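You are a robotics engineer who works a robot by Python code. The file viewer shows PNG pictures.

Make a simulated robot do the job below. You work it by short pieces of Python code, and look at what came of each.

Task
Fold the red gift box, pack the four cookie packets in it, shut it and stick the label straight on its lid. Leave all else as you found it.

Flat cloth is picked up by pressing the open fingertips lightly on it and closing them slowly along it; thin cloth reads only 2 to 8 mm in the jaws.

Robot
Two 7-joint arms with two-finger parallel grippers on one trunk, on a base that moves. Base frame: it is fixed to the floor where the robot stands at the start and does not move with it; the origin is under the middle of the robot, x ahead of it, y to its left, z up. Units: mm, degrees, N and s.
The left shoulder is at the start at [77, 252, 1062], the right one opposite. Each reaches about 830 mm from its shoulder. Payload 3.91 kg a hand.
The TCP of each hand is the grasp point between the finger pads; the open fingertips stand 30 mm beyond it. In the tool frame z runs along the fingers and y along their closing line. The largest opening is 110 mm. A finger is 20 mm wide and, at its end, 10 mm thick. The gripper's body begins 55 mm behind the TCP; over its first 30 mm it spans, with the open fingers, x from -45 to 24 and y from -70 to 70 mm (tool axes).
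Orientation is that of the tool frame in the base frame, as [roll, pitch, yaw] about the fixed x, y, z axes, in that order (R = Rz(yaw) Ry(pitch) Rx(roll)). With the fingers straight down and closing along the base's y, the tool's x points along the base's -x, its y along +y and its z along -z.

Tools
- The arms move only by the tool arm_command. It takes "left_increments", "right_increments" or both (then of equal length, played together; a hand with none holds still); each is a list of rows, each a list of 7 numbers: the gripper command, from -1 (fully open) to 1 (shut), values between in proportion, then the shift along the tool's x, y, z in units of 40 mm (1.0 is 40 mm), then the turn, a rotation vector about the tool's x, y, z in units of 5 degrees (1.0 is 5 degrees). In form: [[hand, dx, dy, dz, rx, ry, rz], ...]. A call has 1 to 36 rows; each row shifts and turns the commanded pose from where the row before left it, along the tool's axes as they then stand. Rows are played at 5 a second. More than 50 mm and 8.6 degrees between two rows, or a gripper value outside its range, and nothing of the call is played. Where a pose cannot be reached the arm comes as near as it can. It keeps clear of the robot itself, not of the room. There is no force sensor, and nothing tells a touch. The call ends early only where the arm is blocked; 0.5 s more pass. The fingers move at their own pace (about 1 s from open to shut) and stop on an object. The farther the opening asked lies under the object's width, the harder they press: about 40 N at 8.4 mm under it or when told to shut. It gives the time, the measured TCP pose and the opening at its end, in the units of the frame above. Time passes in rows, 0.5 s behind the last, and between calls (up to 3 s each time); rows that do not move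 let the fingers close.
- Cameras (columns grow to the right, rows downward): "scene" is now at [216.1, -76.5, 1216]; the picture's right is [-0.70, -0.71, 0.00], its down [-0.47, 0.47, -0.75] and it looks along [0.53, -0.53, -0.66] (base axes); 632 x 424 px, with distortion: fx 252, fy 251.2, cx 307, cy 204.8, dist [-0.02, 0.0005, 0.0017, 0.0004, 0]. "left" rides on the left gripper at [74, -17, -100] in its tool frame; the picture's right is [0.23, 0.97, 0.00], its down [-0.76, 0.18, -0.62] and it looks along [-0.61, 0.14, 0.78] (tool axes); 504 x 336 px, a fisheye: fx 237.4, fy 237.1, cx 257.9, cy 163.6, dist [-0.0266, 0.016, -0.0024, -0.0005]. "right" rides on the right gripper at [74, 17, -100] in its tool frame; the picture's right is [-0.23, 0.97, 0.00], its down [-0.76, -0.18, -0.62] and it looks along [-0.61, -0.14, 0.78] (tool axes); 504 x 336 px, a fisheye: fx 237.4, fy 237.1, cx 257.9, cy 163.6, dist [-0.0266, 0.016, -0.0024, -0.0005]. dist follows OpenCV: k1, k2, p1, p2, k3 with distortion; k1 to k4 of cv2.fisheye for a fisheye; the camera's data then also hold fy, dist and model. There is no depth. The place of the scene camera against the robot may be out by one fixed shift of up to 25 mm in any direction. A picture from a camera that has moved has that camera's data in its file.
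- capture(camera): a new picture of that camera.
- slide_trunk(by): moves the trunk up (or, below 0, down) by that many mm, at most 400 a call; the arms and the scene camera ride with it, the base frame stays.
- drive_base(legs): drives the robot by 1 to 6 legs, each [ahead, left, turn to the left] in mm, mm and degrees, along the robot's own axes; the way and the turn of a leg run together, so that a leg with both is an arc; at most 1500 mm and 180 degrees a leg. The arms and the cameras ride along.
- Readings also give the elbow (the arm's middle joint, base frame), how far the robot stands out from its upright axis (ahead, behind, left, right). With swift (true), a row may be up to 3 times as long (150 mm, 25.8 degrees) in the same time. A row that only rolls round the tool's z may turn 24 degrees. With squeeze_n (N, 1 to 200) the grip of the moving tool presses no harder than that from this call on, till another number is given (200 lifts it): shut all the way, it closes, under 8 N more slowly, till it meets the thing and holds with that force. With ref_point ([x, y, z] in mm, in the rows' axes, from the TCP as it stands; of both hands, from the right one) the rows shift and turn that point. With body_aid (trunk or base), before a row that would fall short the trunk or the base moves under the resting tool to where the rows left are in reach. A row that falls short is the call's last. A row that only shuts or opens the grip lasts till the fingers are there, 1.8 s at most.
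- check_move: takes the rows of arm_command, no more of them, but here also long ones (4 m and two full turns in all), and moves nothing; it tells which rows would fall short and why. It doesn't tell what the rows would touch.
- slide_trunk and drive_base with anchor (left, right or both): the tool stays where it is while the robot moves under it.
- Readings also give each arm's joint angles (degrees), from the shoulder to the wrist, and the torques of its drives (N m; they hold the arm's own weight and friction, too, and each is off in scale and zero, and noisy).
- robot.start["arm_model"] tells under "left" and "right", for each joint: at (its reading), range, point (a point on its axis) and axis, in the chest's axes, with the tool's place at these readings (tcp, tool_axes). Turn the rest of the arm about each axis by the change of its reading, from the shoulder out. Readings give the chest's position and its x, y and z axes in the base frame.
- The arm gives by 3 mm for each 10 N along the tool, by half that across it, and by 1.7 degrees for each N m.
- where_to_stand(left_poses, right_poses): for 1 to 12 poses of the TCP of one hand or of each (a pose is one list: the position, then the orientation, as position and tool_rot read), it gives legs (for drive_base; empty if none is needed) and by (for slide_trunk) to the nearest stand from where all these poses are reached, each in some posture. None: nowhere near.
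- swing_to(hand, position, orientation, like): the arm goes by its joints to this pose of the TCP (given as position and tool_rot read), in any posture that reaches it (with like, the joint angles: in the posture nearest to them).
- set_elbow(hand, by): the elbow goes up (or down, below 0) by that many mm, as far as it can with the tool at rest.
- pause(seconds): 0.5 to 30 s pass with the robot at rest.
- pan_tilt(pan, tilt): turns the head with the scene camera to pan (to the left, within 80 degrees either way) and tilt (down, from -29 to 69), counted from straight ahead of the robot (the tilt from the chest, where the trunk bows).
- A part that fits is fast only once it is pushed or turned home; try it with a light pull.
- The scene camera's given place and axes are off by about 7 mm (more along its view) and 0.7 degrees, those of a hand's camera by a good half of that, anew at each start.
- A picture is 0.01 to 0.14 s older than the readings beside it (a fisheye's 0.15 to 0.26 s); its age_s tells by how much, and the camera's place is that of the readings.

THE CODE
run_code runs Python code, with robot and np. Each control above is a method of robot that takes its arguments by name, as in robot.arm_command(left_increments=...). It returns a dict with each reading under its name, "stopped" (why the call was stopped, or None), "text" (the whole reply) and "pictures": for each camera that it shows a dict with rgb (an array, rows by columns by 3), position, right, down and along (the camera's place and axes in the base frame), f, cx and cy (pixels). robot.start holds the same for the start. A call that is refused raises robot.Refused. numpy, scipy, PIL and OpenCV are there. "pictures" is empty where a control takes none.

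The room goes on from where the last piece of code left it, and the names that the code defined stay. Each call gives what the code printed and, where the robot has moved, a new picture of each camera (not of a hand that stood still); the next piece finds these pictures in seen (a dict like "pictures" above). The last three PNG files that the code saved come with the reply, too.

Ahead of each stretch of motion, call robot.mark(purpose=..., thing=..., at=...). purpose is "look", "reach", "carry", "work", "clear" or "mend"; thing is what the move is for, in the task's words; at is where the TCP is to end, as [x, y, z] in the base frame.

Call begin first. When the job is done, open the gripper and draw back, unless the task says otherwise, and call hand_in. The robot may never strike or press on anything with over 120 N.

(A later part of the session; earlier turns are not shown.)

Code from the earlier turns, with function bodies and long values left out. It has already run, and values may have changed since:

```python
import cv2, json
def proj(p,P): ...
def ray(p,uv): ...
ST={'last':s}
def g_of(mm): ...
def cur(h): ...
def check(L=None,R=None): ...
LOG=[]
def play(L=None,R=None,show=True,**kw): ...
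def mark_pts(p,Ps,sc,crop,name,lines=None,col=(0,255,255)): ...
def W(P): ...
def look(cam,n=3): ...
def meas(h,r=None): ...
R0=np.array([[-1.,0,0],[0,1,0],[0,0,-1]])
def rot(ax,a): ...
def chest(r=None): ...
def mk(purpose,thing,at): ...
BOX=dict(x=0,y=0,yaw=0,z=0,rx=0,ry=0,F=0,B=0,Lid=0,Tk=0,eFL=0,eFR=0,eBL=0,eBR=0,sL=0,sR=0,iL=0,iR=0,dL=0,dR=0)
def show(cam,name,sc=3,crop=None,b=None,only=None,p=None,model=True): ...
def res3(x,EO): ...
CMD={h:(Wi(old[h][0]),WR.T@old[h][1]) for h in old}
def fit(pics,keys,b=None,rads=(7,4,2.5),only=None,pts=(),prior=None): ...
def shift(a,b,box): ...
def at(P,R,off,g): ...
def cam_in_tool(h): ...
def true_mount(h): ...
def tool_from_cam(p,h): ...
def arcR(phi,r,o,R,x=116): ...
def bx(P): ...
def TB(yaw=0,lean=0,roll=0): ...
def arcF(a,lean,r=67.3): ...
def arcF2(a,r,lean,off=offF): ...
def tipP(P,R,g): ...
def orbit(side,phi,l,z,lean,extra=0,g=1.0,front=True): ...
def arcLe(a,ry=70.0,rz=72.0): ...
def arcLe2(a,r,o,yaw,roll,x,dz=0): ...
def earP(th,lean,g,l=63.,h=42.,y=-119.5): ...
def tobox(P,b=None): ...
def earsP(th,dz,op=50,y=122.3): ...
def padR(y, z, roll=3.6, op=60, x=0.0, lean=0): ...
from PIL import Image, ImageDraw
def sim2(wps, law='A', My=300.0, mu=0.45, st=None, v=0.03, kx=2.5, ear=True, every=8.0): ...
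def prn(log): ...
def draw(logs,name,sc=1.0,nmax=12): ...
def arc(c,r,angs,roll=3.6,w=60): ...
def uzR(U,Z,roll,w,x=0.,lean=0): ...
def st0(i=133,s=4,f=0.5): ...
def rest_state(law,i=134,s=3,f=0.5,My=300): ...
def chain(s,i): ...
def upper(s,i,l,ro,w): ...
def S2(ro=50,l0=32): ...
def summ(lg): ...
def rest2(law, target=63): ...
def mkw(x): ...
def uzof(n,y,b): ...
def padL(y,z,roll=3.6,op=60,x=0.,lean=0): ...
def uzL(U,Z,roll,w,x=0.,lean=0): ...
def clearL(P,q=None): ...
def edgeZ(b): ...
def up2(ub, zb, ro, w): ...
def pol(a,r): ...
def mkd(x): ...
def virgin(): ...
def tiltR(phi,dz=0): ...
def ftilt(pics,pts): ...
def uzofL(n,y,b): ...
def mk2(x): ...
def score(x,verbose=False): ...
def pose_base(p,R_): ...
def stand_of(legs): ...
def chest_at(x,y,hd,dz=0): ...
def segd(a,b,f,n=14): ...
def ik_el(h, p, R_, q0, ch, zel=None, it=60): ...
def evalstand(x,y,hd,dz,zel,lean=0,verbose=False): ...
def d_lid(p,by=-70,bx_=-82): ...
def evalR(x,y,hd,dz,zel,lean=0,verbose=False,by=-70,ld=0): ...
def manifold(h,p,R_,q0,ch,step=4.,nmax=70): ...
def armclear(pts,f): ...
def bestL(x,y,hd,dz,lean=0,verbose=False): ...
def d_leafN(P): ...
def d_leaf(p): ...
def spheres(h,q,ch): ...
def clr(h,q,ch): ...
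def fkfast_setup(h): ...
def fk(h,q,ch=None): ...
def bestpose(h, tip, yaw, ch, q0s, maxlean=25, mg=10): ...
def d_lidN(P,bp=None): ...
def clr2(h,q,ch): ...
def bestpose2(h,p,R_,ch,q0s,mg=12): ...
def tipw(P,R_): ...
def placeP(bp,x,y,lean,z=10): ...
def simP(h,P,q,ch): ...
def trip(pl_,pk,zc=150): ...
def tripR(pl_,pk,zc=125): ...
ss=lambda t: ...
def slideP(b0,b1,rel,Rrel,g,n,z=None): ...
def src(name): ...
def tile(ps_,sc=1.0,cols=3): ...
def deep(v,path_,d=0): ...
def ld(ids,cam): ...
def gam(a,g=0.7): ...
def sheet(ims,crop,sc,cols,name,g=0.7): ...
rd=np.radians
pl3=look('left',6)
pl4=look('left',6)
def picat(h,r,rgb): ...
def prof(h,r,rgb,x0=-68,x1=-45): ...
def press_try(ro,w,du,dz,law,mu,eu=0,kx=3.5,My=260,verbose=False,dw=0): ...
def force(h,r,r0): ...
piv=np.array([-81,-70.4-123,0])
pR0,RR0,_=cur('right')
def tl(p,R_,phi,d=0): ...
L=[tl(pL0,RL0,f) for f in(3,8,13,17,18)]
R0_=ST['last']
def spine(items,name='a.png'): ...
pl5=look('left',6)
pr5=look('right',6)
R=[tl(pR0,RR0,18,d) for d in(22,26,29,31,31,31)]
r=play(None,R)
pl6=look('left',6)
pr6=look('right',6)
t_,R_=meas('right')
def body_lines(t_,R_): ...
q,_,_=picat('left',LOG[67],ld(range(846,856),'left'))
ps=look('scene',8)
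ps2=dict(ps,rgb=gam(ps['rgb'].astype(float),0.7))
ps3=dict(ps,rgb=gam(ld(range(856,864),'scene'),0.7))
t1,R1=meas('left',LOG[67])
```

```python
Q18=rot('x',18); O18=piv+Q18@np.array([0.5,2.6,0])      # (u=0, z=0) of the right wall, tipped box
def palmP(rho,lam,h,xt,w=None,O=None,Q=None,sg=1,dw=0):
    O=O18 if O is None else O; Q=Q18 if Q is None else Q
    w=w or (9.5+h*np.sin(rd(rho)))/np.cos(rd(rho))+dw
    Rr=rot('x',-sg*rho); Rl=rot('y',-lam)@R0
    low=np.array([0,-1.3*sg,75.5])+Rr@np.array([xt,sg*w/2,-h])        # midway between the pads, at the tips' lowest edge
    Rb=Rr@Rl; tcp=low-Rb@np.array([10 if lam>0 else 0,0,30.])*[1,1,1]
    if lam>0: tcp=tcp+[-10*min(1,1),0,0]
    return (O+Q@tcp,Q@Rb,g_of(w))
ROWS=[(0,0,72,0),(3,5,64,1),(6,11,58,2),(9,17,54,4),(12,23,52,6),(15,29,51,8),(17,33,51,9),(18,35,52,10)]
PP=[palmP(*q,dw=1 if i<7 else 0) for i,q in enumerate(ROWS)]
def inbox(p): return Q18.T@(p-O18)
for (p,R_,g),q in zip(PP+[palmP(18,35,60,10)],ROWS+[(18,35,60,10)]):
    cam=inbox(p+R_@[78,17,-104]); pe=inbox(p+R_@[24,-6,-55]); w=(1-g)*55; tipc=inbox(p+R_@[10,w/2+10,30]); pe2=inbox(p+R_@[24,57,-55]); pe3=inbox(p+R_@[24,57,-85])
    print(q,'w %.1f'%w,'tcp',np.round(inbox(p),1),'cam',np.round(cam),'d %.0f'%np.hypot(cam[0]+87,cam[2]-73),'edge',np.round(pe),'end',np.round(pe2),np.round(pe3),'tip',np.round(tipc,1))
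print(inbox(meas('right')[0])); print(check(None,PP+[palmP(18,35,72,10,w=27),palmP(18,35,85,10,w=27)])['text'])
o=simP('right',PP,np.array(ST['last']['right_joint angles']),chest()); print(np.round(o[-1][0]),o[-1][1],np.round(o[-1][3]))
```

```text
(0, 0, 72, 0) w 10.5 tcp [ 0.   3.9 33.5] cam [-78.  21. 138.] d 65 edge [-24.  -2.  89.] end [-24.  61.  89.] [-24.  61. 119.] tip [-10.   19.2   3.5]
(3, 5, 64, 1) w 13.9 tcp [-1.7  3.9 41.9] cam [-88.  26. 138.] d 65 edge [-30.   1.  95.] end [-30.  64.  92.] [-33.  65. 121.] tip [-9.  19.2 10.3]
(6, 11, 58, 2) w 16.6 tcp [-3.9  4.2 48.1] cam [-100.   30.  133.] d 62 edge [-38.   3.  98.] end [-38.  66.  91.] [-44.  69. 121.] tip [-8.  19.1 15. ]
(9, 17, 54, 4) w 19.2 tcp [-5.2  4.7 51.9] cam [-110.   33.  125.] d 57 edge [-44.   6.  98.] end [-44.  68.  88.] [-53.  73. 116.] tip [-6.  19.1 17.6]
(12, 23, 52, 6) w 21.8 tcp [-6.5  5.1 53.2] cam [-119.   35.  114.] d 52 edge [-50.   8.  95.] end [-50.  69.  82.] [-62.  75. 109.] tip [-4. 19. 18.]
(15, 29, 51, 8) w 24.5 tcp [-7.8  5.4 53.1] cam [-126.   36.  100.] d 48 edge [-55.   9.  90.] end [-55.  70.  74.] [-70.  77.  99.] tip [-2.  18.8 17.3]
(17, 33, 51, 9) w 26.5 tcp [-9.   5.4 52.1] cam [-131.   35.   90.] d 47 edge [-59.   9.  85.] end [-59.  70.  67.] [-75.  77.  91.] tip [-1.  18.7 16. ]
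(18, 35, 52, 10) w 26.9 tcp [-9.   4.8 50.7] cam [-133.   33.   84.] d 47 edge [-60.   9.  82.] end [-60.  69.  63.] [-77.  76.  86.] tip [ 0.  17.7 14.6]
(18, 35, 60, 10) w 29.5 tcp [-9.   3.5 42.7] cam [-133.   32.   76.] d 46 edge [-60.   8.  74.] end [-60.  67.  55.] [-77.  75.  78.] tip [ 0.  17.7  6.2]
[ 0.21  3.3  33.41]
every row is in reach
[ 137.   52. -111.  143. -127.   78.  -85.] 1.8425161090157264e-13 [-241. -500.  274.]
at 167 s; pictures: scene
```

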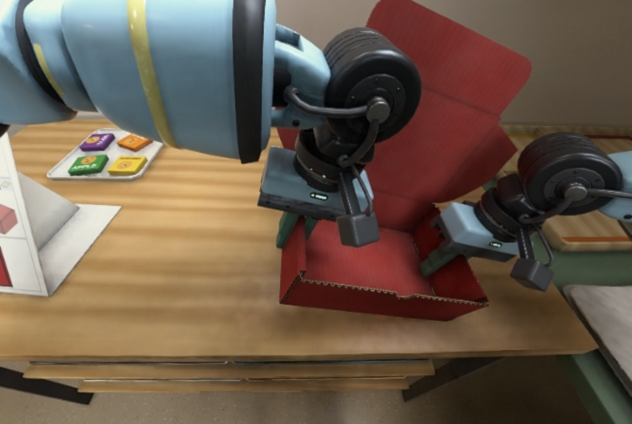

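```python
dX=np.array([35.,0,0]); sh=lambda P,f=1:(P[0]+dX*f,P[1],P[2])
Lc=cur('left'); Rm0=(O18+Q18@np.array([0,3.3,33.0]),Q18@R0,1.0)
R=[tl(pR0,RR0,18,22),Rm0,sh(Rm0,0.45),sh(Rm0,0.9),sh(Rm0)]+[sh(P) for P in PP[1:]]
Lm=(Lc[0]+[0,1.5,0],Lc[1],1.0)
L=[Lc,Lm,sh(Lm,0.45),sh(Lm,0.9),sh(Lm)]
print(check(L,R)['text'])
mk('mend','red gift box: right spine',R[-1][0])
r=play(L,R,squeeze_n=14); O18=O18+dX; piv=piv+dX; RB=r
pl7=look('left',6); pr7=look('right',6); ps=look('scene',4)
print(inbox(meas('right')[0]))
show('right','r.png',sc=3,p=pr7,model=False); show('scene','s.png',sc=4,p=ps,crop=(330,150,610,345),model=False); show('left','l.png',sc=6,p=pl7,crop=(0,60,130,260),model=False)
```

```text
every row is in reach
["left joints allow a turn about the tool's z of: [70.0, -280.0]", "right joints allow a turn about the tool's z of: [300.0, -100.0]"]
left pos [-44.6  26.9 115.1] open 9.1 err [ 1.4  2.2 -0.5] [-0.2  0.  -0.2] J [140.6, 8.5, -99.4, 90.4, -74.6, 101.2, -99.2] elb [-119.  264.  320.] tq [19.58, 1.13, 7.72, -1.21, 0.02, 0.29, -0.1]
right pos [ -54.7 -201.7   50.7] open 26.9 err [-0.2  0.3  0.2] [ 0.2 -0.   0. ] J [138.1, 50.8, -110.7, 136.3, -125.0, 74.7, -89.0] elb [-234. -495.  276.] tq [12.97, -1.3, 6.01, -0.57, -0.14, -0.16, -0.13]
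[-9.18  5.14 50.79]
at 170 s; pictures: scene, right, left, r.png, s.png, l.png
```

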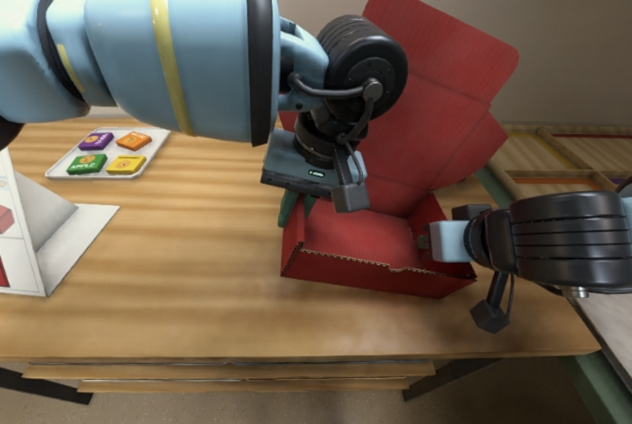

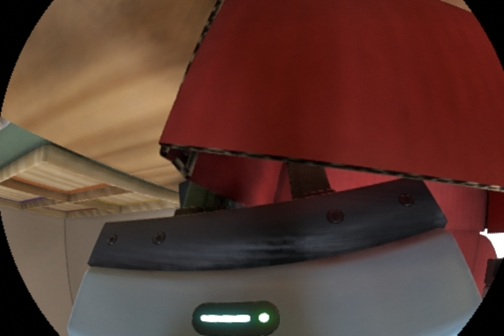

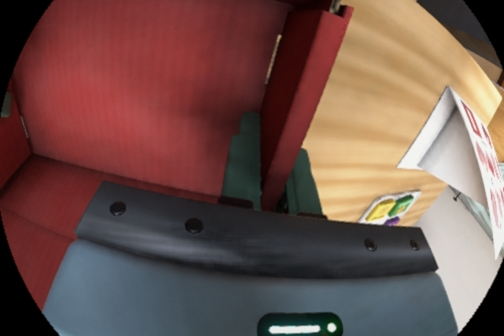

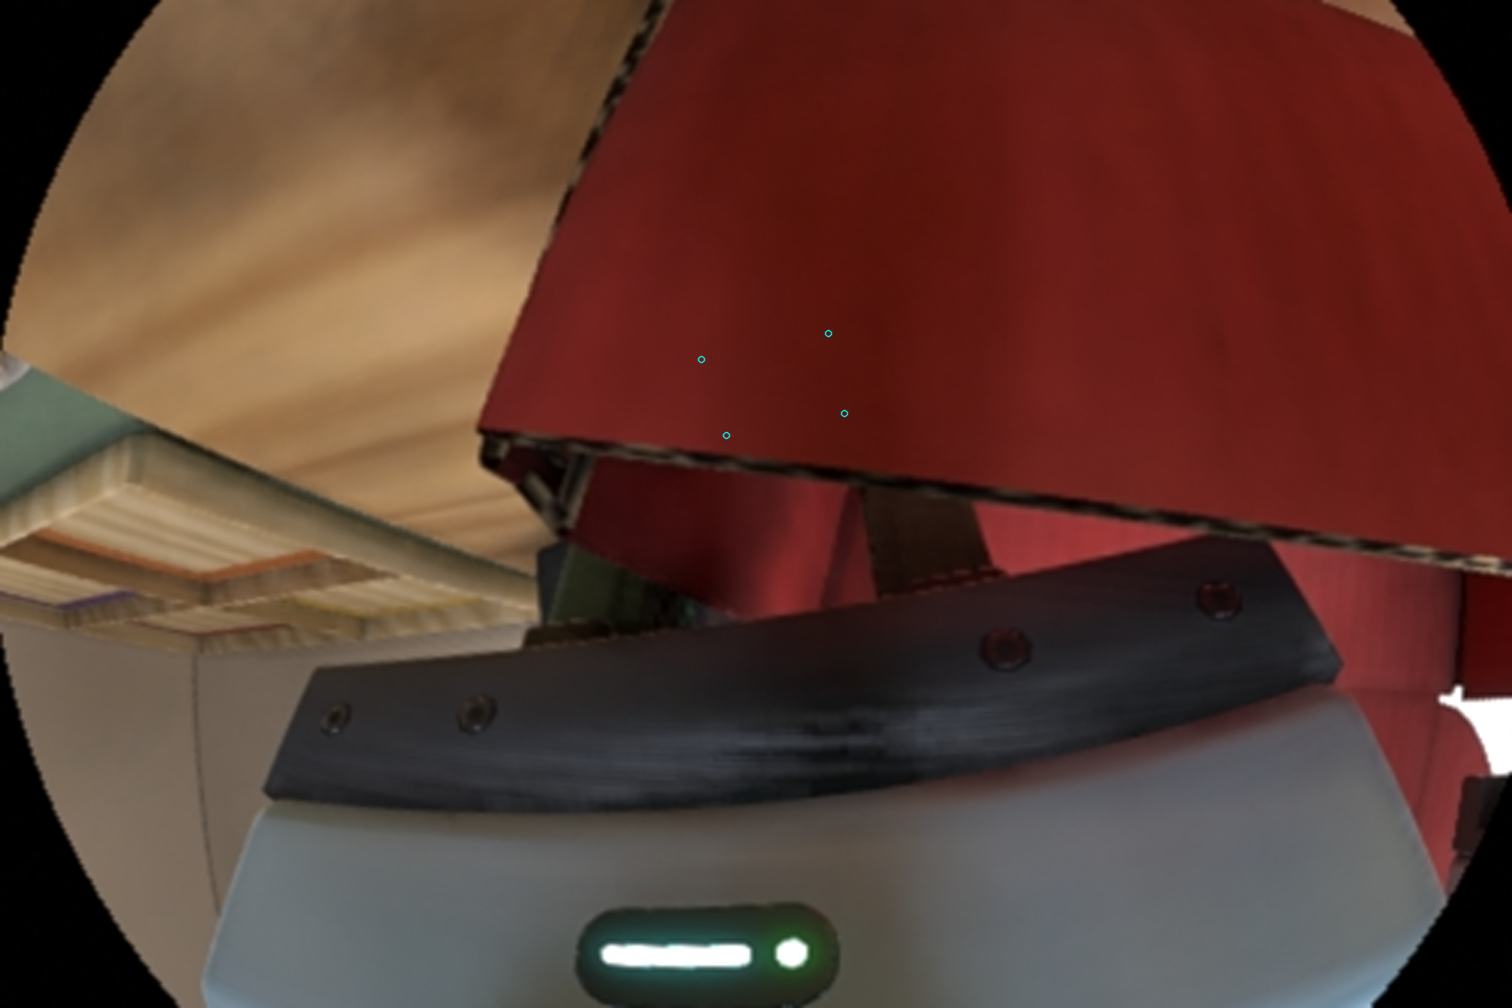

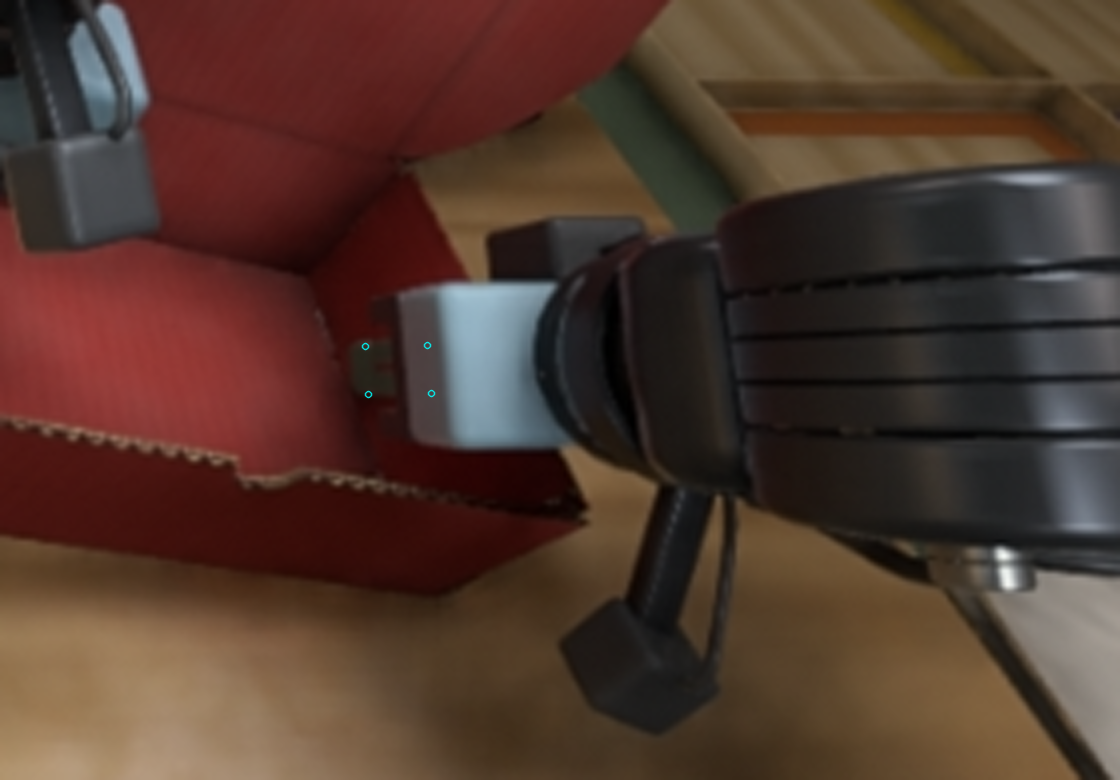

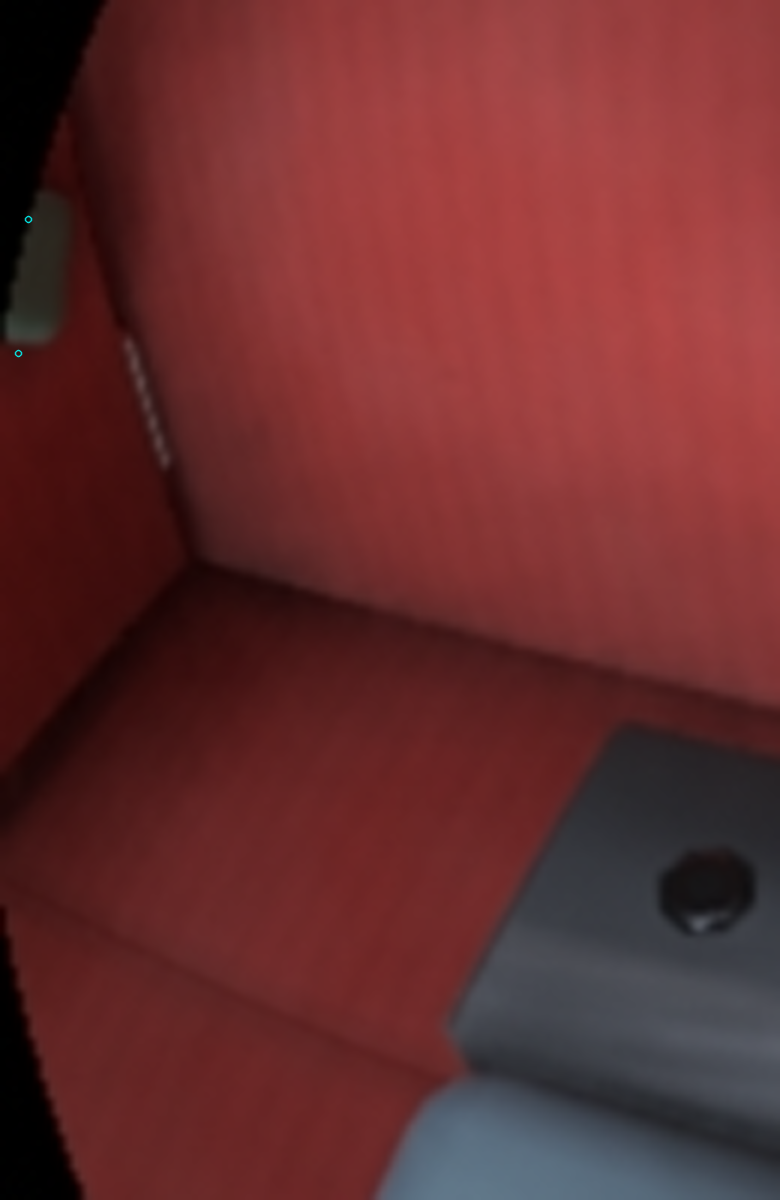

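```python
def endview(p,name=None,x=-77,O=None,Q=None,sg=1):
    O=O18 if O is None else O; Q=Q18 if Q is None else Q
    us=np.arange(-8,22,0.05); zs=np.arange(88,62,-0.05); U,Z=np.meshgrid(us,zs)
    P=np.stack([np.full_like(U,x),sg*U,Z],-1).reshape(-1,3)@Q.T+O; uv=proj(p,P).reshape(U.shape+(2,)).astype(np.float32)
    im=gam(cv2.remap(np.ascontiguousarray(p['rgb']),uv[...,0],uv[...,1],cv2.INTER_CUBIC).astype(float),0.5).copy()
    for u_ in range(-5,22,5): cv2.line(im,(int((u_+8)*20),0),(int((u_+8)*20),12),(0,255,255),1); cv2.putText(im,str(u_),(int((u_+8)*20)+2,24),0,0.4,(0,255,255),1)
    for z in range(65,88,5): cv2.line(im,(0,int((88-z)*20)),(12,int((88-z)*20)),(0,255,255),1); cv2.putText(im,str(z),(14,int((88-z)*20)),0,0.4,(0,255,255),1)
    if name: Image.fromarray(im).save(name)
    return im
pr7=look('right',12); EV=[endview(pr7,'a.png')]
sheet([p_['rgb'].astype(float) for p_ in(pl4,pl6,pl7)],(5,95,50,170),10,3,'s.png',0.6)
```

```text
at 170 s; pictures: a.png, s.png
```

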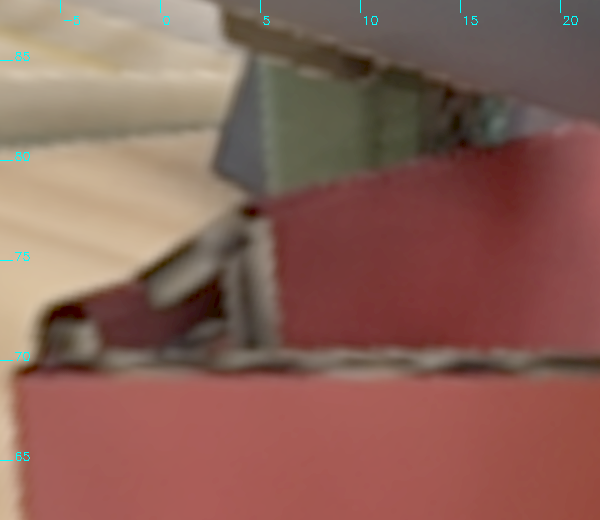

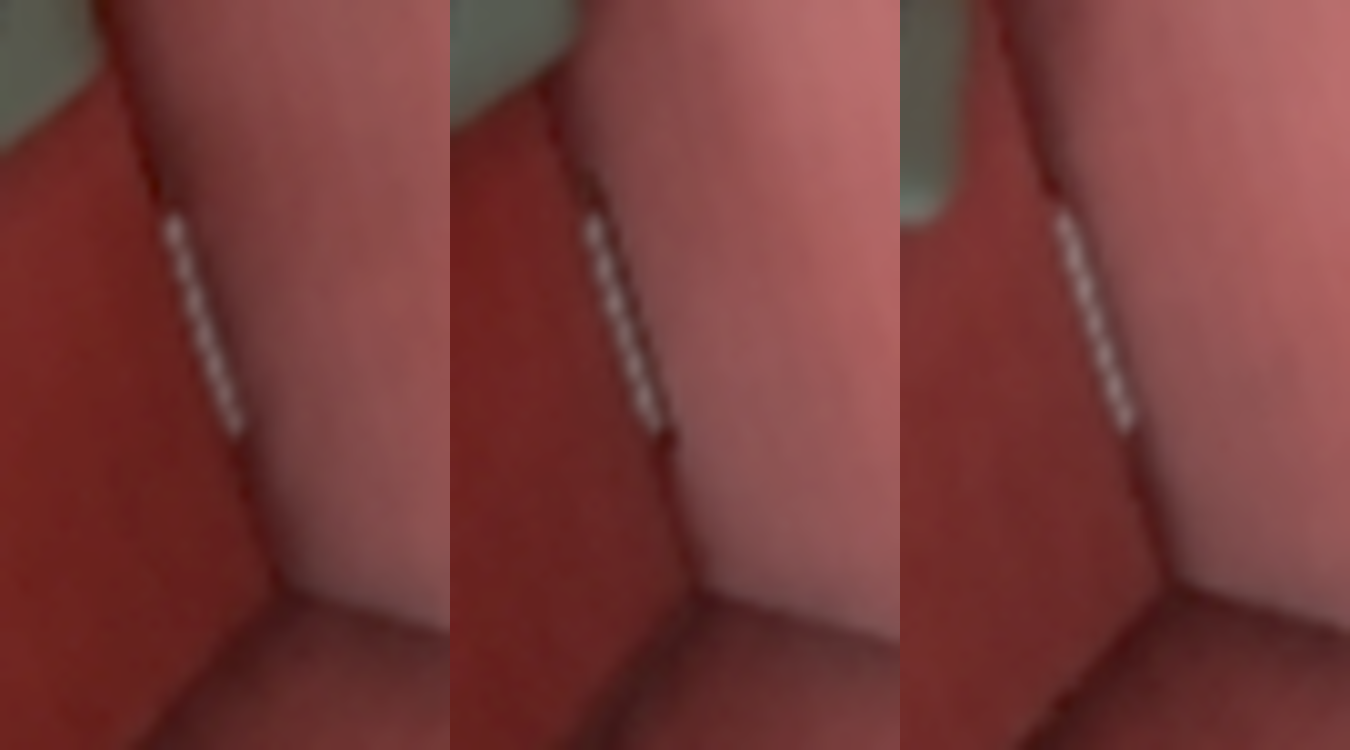

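```python
R=[palmP(18,35,52,10,w=27)]; p,R_,_=R[0]; dn=np.array([0,0,-1.]); pP=p.copy(); RP=R_
R=[(pP+[0,-1,0],RP,g_of(21)),(pP+[0,-1.5,-1],RP,g_of(17)),(pP+[0,-1.5,-3],RP,g_of(17)),(pP+[0,-1.5,-5],RP,g_of(17)),(pP+[0,-1.5,-6],RP,g_of(17))]
r=play(None,R,squeeze_n=12)
pl8=look('left',8); pr8=look('right',8)
print('force',force('right',r,RB),inbox(meas('right')[0]))
EV.append(endview(pr8)); Image.fromarray(np.hstack(EV[-2:])).save('a.png')
sheet([p_['rgb'].astype(float) for p_ in(pl6,pl7,pl8)],(5,95,50,170),10,3,'s.png',0.6)
```

```text
["right joints allow a turn about the tool's z of: [300.0, -100.0]"]
left pos [-44.7  27.1 115.1] open 9.1 err [ 1.3  2.4 -0.5] [-0.2  0.1 -0. ] J [140.6, 8.5, -99.5, 90.3, -74.6, 101.2, -99.3] elb [-119.  264.  320.] tq [19.11, 0.82, 7.14, -1.88, 0.36, 0.19, -0.01]
right pos [ -53.6 -201.9   51.5] open 23.5 err [0.9 1.5 7. ] [ 0.9 -0.4  0.6] J [137.7, 51.7, -110.7, 136.6, -125.9, 73.8, -89.4] elb [-239. -497.  271.] tq [8.04, -1.66, 2.22, -0.04, 0.64, 0.08, -0.14]
force [  1.33  -0.34 -11.52] [-8.12  5.18 51.62]
at 171 s; pictures: scene, right, a.png, s.png
```

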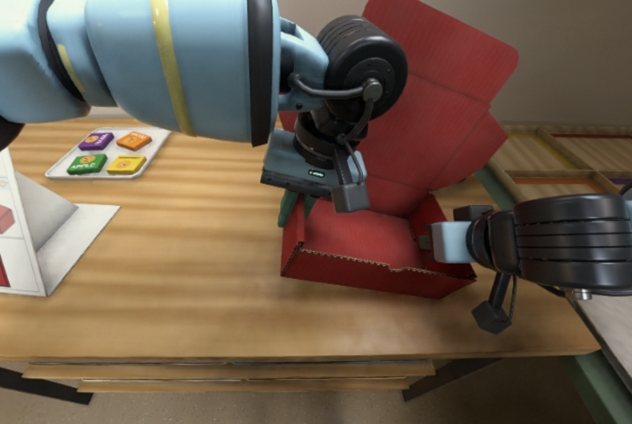

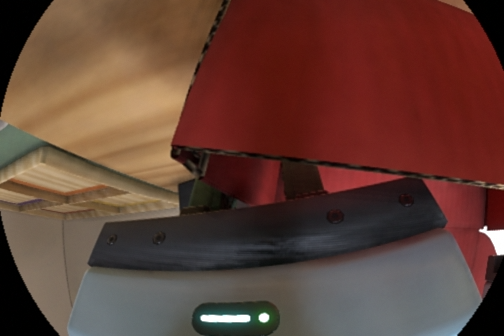

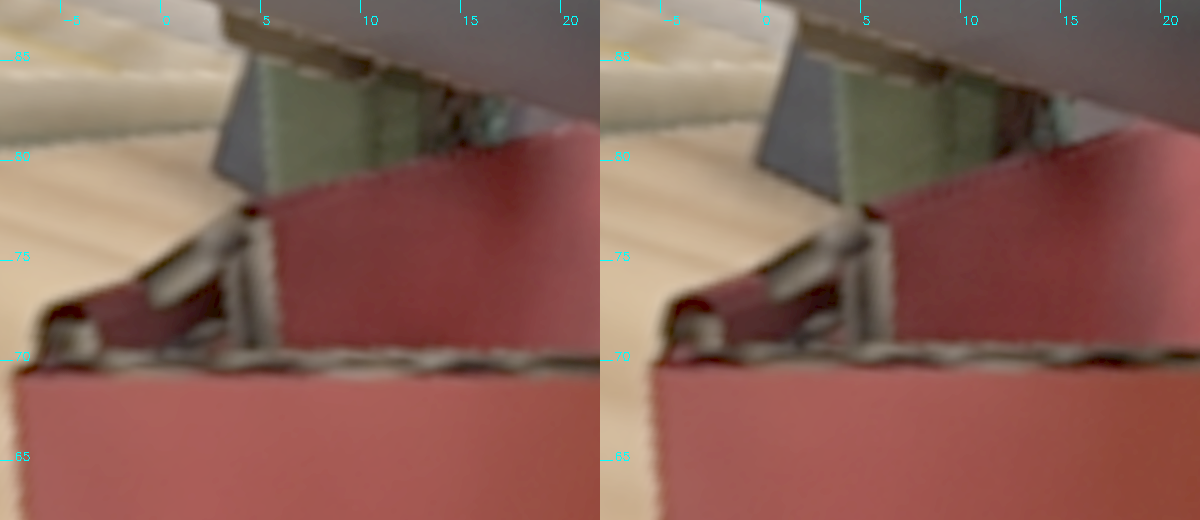

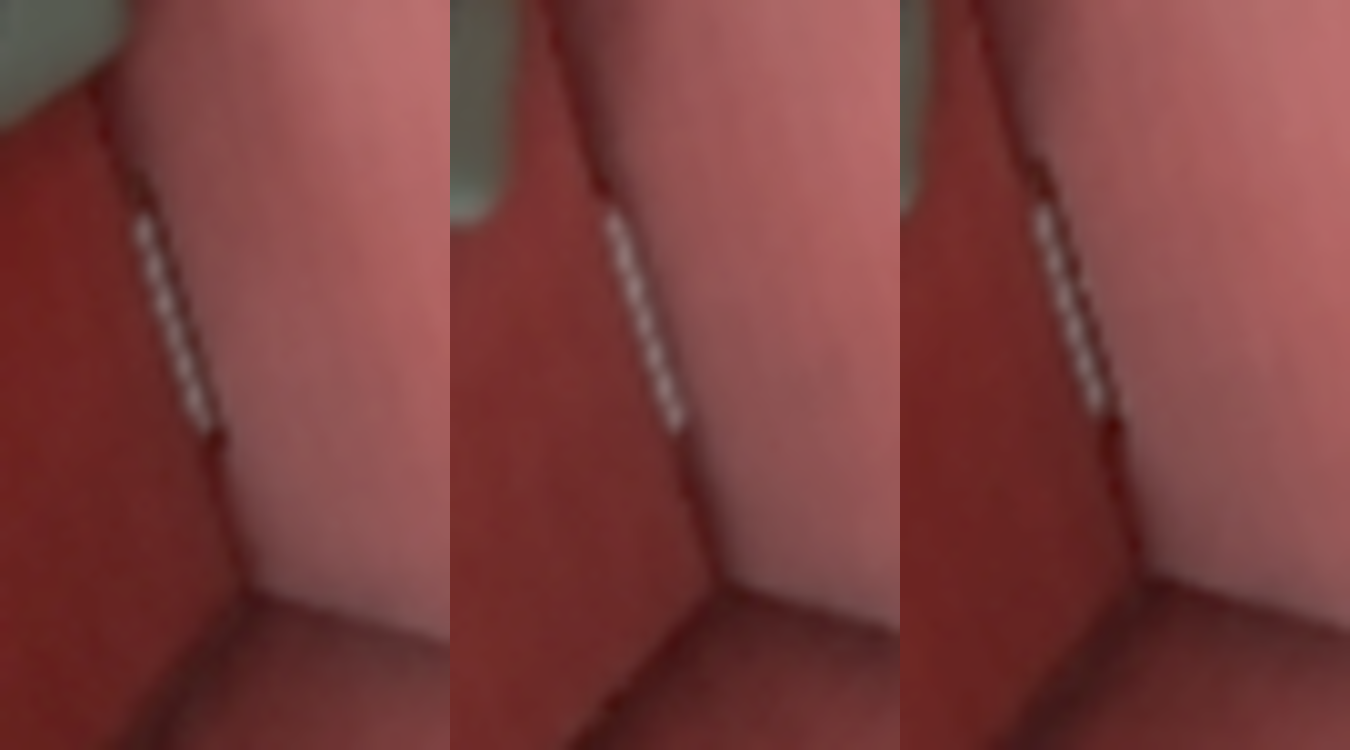

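```python
R=[(pP+[0,-1.5,-d],RP,g_of(17)) for d in(11,16,21,25,28,28)]
r=play(None,R)
pl9=look('left',8); pr9=look('right',8)
print('force',force('right',r,RB),inbox(meas('right')[0]))
EV.append(endview(pr9)); Image.fromarray(np.hstack(EV[-2:])).save('a.png')
sheet([p_['rgb'].astype(float) for p_ in(pl7,pl8,pl9)],(5,95,50,170),10,3,'s.png',0.6)
```

```text
["right joints allow a turn about the tool's z of: [310.0, -100.0]"]
left pos [-46.4  28.  115.4] open 9.1 err [-0.4  3.3 -0.2] [-0.1  0.1 -0.1] J [140.6, 8.4, -99.5, 90.2, -74.6, 101.3, -99.1] elb [-120.  264.  324.] tq [19.61, 1.29, 6.98, -2.07, 0.24, 0.57, -0.1]
right pos [ -55.7 -200.2   41.1] open 25.7 err [-1.2  3.3 18.6] [1.2 0.1 0.3] J [136.2, 51.5, -110.9, 136.1, -127.0, 73.1, -89.1] elb [-237. -497.  264.] tq [-2.86, -2.73, -7.57, 0.75, 3.14, 0.39, -0.27]
force [  2.21  -0.54 -38.96] [-10.23   3.61  41.2 ]
at 173 s; pictures: scene, right, a.png, s.png
```

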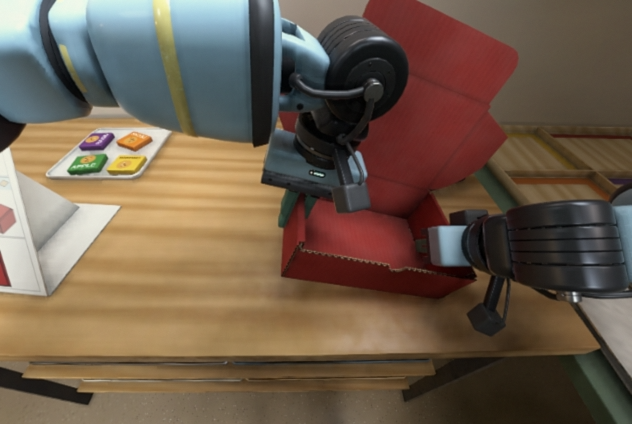

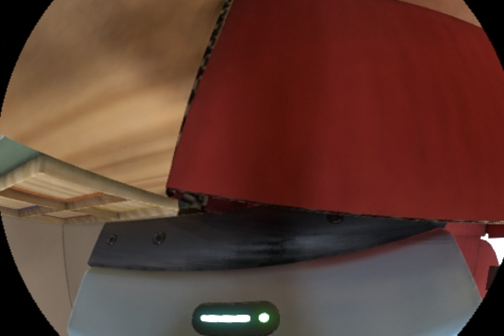

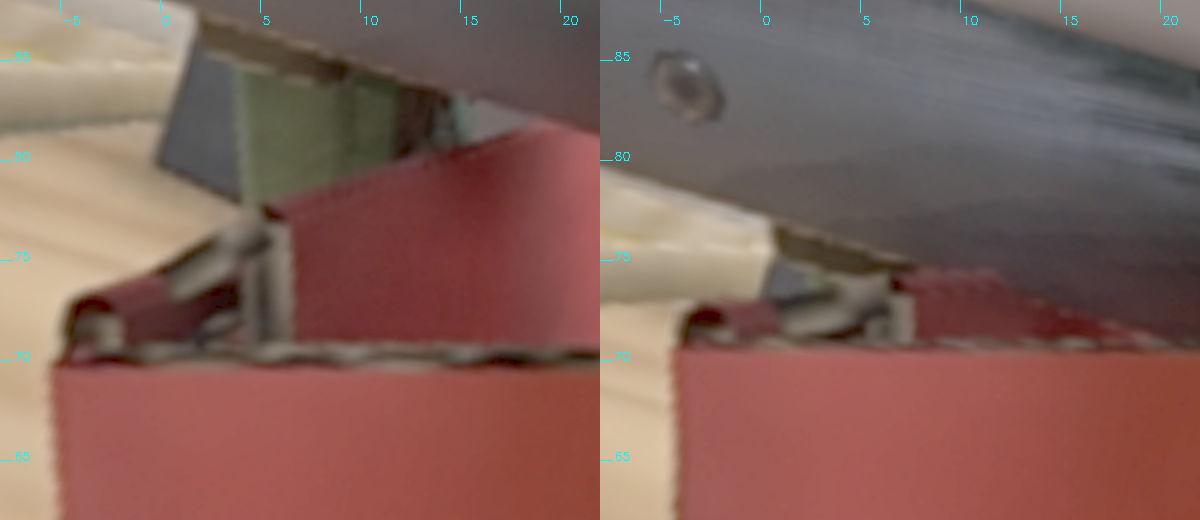

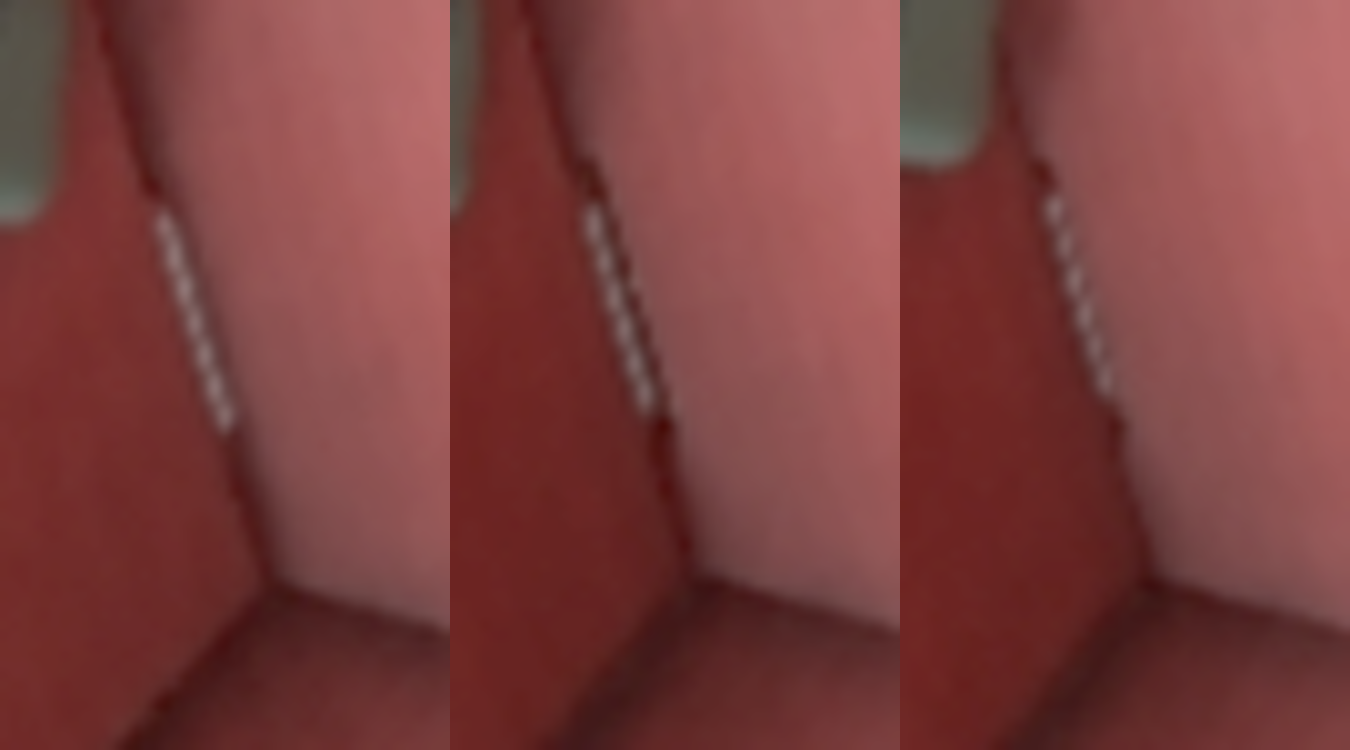

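```python
R=[(pP+[0,-1.5,-d],RP,g_of(17)) for d in(33,38,42,45,46,46)]
r=play(None,R)
pl10=look('left',8); pr10=look('right',8)
print('force',force('right',r,RB),inbox(meas('right')[0]))
EV.append(endview(pr10)); Image.fromarray(np.hstack(EV[-2:])).save('a.png')
sheet([p_['rgb'].astype(float) for p_ in(pl8,pl9,pl10)],(5,80,50,170),10,3,'s.png',0.6)
```

```text
["right joints allow a turn about the tool's z of: [300.0, -100.0]", 'stopped in row 4 (right hand): the arm was blocked; the commanded pose is now the measured one']
STOPPED stopped in row 4 (right hand): the arm was blocked; the commanded pose is now the measured one
left pos [-43.8  27.8 115.2] open 9.1 err [ 2.2  3.1 -0.4] [-0.2  0.  -0. ] J [140.6, 8.5, -99.5, 90.4, -74.7, 101.1, -99.0] elb [-122.  264.  320.] tq [18.61, 0.93, 7.27, -1.47, 0.18, 0.12, -0.19]
right pos [ -52.3 -202.3   39.6] open 24.5 err [ 2.2  1.2 35.1] [2.5 1.4 1.2] J [135.9, 52.3, -109.9, 135.4, -125.0, 71.7, -90.9] elb [-241. -498.  263.] tq [9.55, -2.13, 3.54, 0.37, 0.18, -0.19, -0.25]
force [ 1.09  1.33 -7.8 ] [-6.8  1.2 40.4]
at 174 s; pictures: scene, a.png, s.png
```

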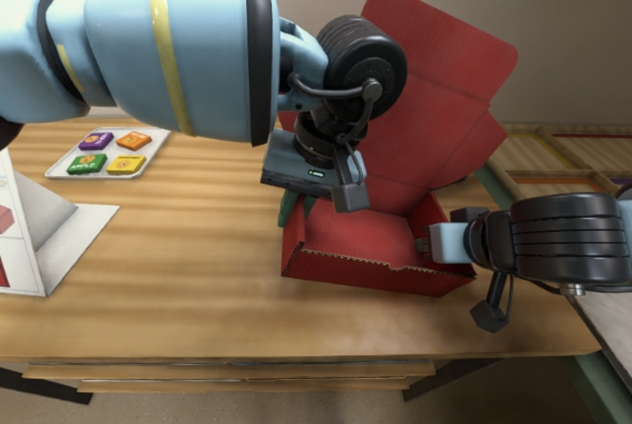

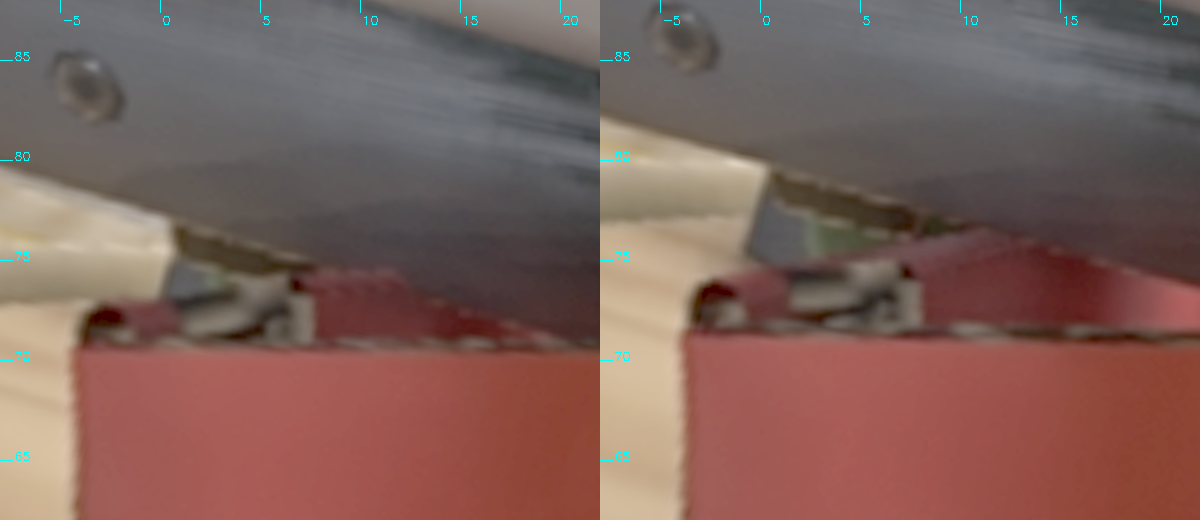

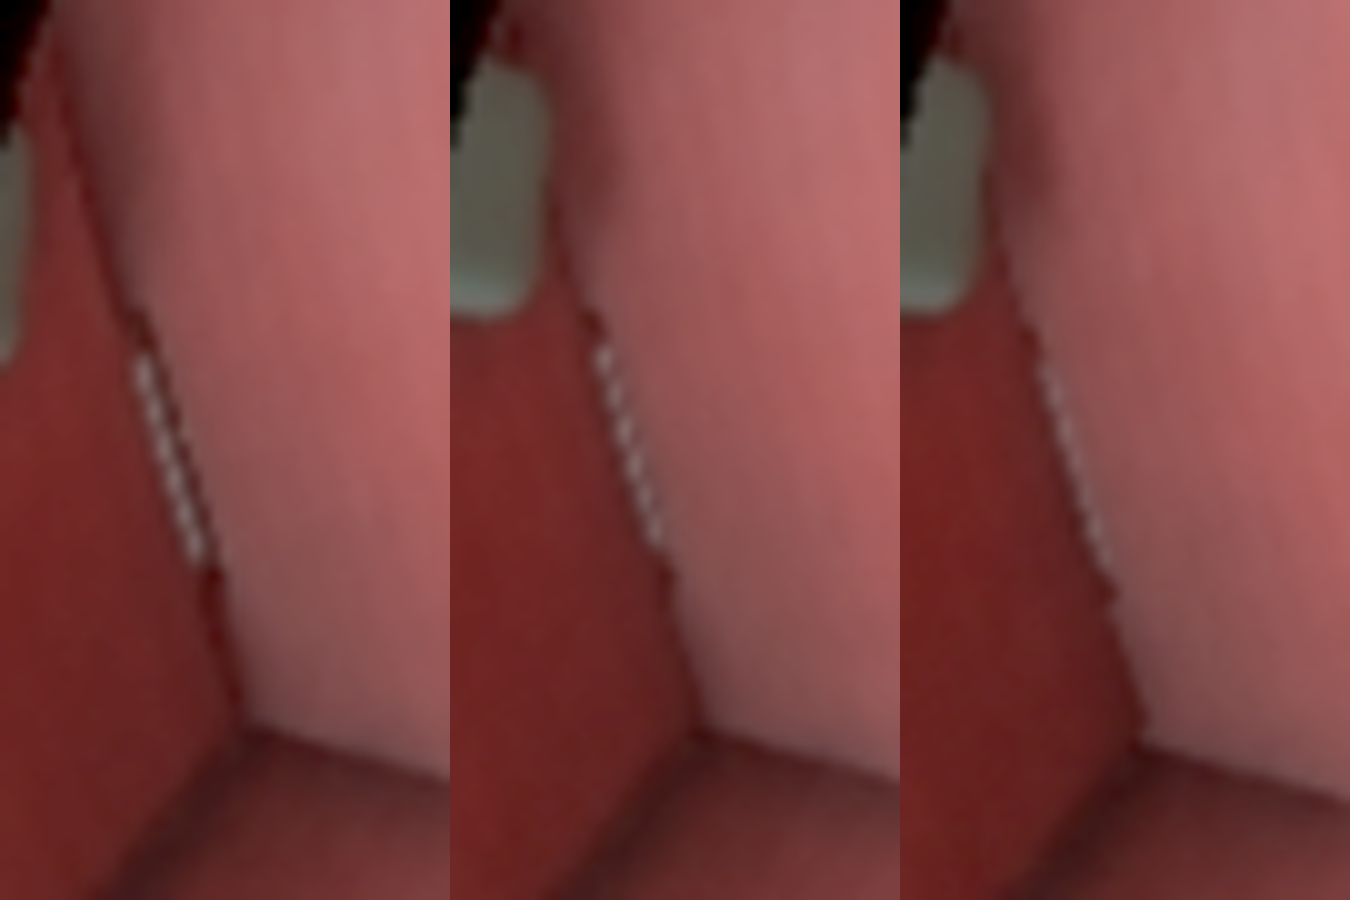

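```python
CMD['right']=meas('right'); p,R_,_=cur('right')
R=[(p+[0,0,2],R_,g_of(28)),(p+[0,0,4],R_,g_of(31.5)),(p+[0,0,6],R_,g_of(35))]
mk('clear','red gift box: right spine',R[-1][0])
r=play(None,R)
pl11=look('left',8); pr11=look('right',8)
print('force',force('right',r,RB),inbox(meas('right')[0]))
EV.append(endview(pr11)); Image.fromarray(np.hstack(EV[-2:])).save('a.png')
sheet([p_['rgb'].astype(float) for p_ in(pl7,pl10,pl11)],(5,80,50,170),10,3,'s.png',0.6)
```

```text
["right joints allow a turn about the tool's z of: [300.0, -100.0]"]
left pos [-43.9  27.2 115.3] open 9.1 err [ 2.1  2.5 -0.3] [-0.2  0.2 -0. ] J [140.6, 8.5, -99.4, 90.2, -74.5, 101.2, -99.1] elb [-122.  264.  320.] tq [18.6, 1.38, 6.95, -2.19, 0.0, 0.01, -0.16]
right pos [ -54.1 -200.    42.6] open 34.7 err [-1.8  2.3 -3. ] [-0.8 -0.2 -0.4] J [136.2, 51.9, -109.7, 135.7, -125.0, 72.8, -90.6] elb [-240. -499.  264.] tq [14.05, -0.8, 7.02, -0.37, -0.66, 0.01, 0.0]
force [ 0.08 -0.91  3.4 ] [-8.6   4.3  42.55]
at 175 s; pictures: scene, right, a.png, s.png
```

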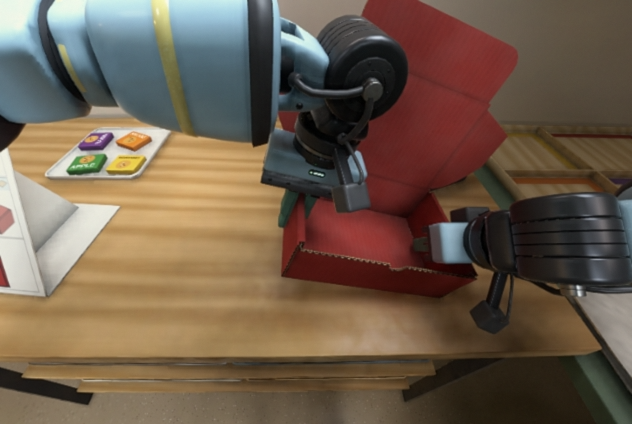

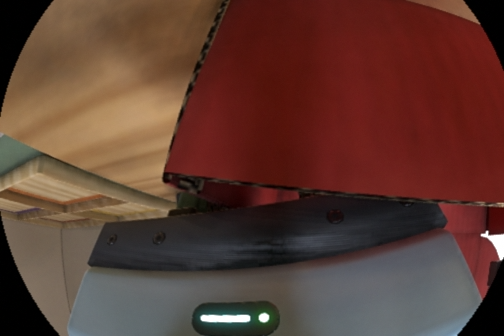

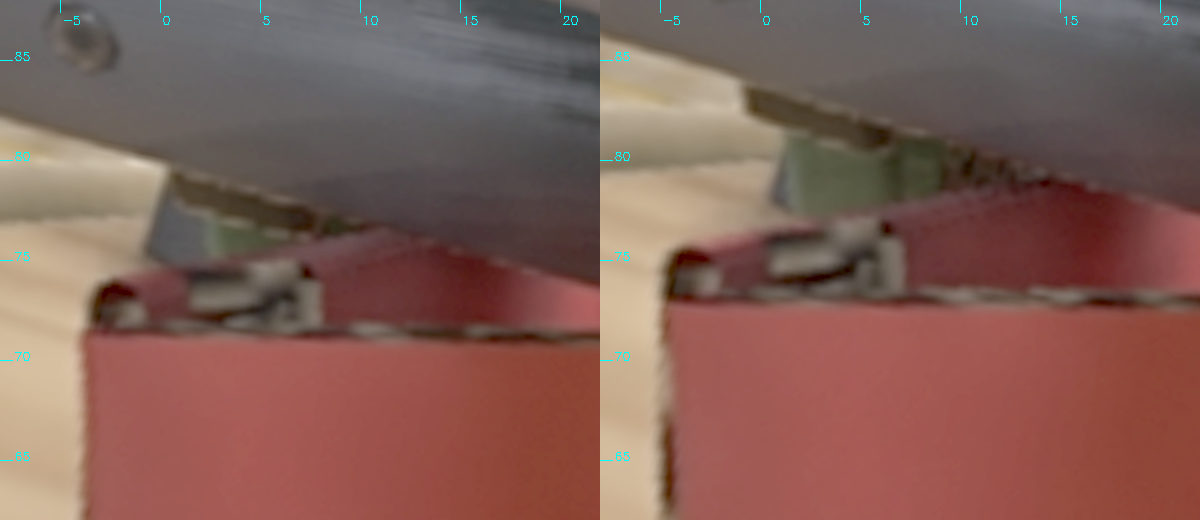

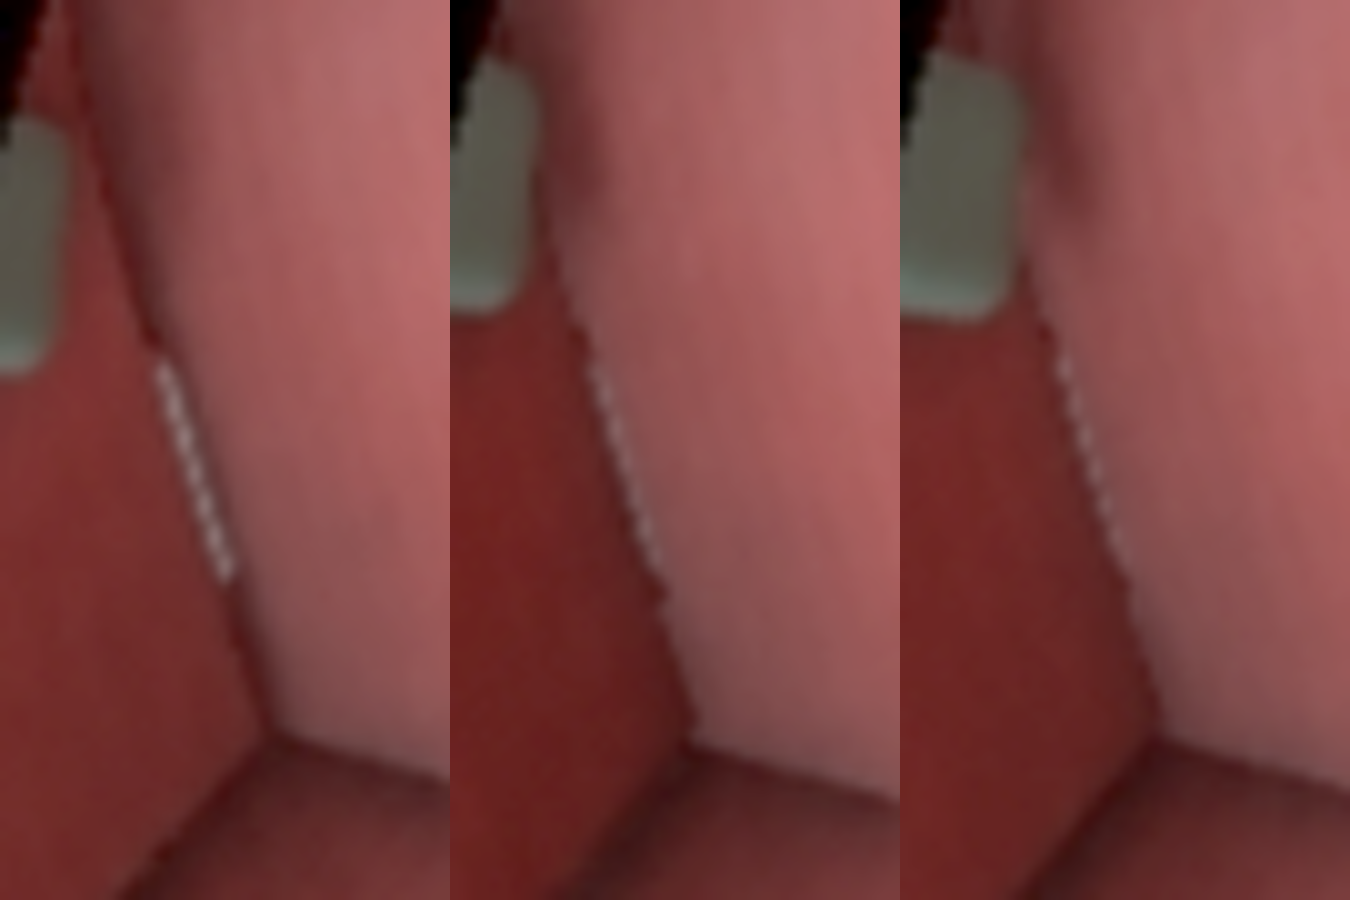

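```python
CMD['right']=meas('right')
def OQ(phi): Q=rot('x',phi); return piv+Q@np.array([0.5,1.4,0]),Q
R=[]; L=[]; pLb=Q18.T@(CMD['left'][0]-piv); print(pLb)
for phi,lam,h,xt,w in[(18,32,54,9,35),(16,26,52,7,35),(12.5,19,52,5,33),(8,12,52,3,30),(4,5,52,1,26),(1,0,52,0,22),(0,0,54,0,18)]:
    O,Q=OQ(phi); w0=(9.5+h*np.sin(rd(phi)))/np.cos(rd(phi)); p,R_,_=palmP(phi,lam,h,xt,O=O,Q=Q); R.append((p,R_,g_of(w)))
    L.append((piv+Q@(pLb+[0,0,0.7*(1-phi/18)]),Q@R0,1.0))
print([np.round(q[0],1) for q in R]); print(L[-1][0]); print(check(L,R)['text'])
mk('carry','the red gift box',L[-1][0])
r=play(L,R)
BOX.update(x=-45.5,y=-68.5,yaw=0,F=85,B=84,sL=90,iL=180,sR=90,iR=180)
pl12=look('left',6); pr12=look('right',6); ps=look('scene',4)
show('right','r.png',sc=4,p=pr12,crop=(150,0,400,200),model=False); show('scene','s.png',sc=3,p=ps,crop=(200,40,540,345))
sheet([p_['rgb'].astype(float) for p_ in(pl4,pl11,pl12)],(5,80,50,170),10,3,'l.png',0.6)
```

```text
[  0.   243.18  42.54]
[array([ -53.9, -202.9,   48.6]), array([ -52.7, -201.7,   52. ]), array([ -50.8, -199. ,   53.4]), array([ -49. , -195.4,   54.2]), array([ -47.2, -192. ,   54.1]), array([ -45.5, -189.4,   53.5]), array([ -45.5, -188.6,   51.5])]
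[-46.    49.78  43.24]
every row is in reach
["left joints allow a turn about the tool's z of: [70.0, -300.0]", "right joints allow a turn about the tool's z of: [300.0, -50.0]"]
left pos [-44.4  50.7  43.2] open 9.1 err [ 1.6  0.9 -0. ] [ 0.1  0.1 -0. ] J [131.4, 22.7, -99.0, 103.2, -82.8, 82.8, -98.9] elb [-118.  347.  265.] tq [18.5, 0.67, 7.15, -0.11, 0.18, -0.14, -0.3]
right pos [ -45.9 -189.    51.4] open 20.6 err [-0.4 -0.5 -0.1] [-0.2 -0.2 -0.1] J [137.5, 41.4, -105.5, 110.8, -81.4, 81.2, -114.3] elb [-200. -454.  286.] tq [16.91, -1.49, 8.03, -1.57, -0.04, -0.07, -0.05]
at 177 s; pictures: scene, right, left, r.png, s.png, l.png
```

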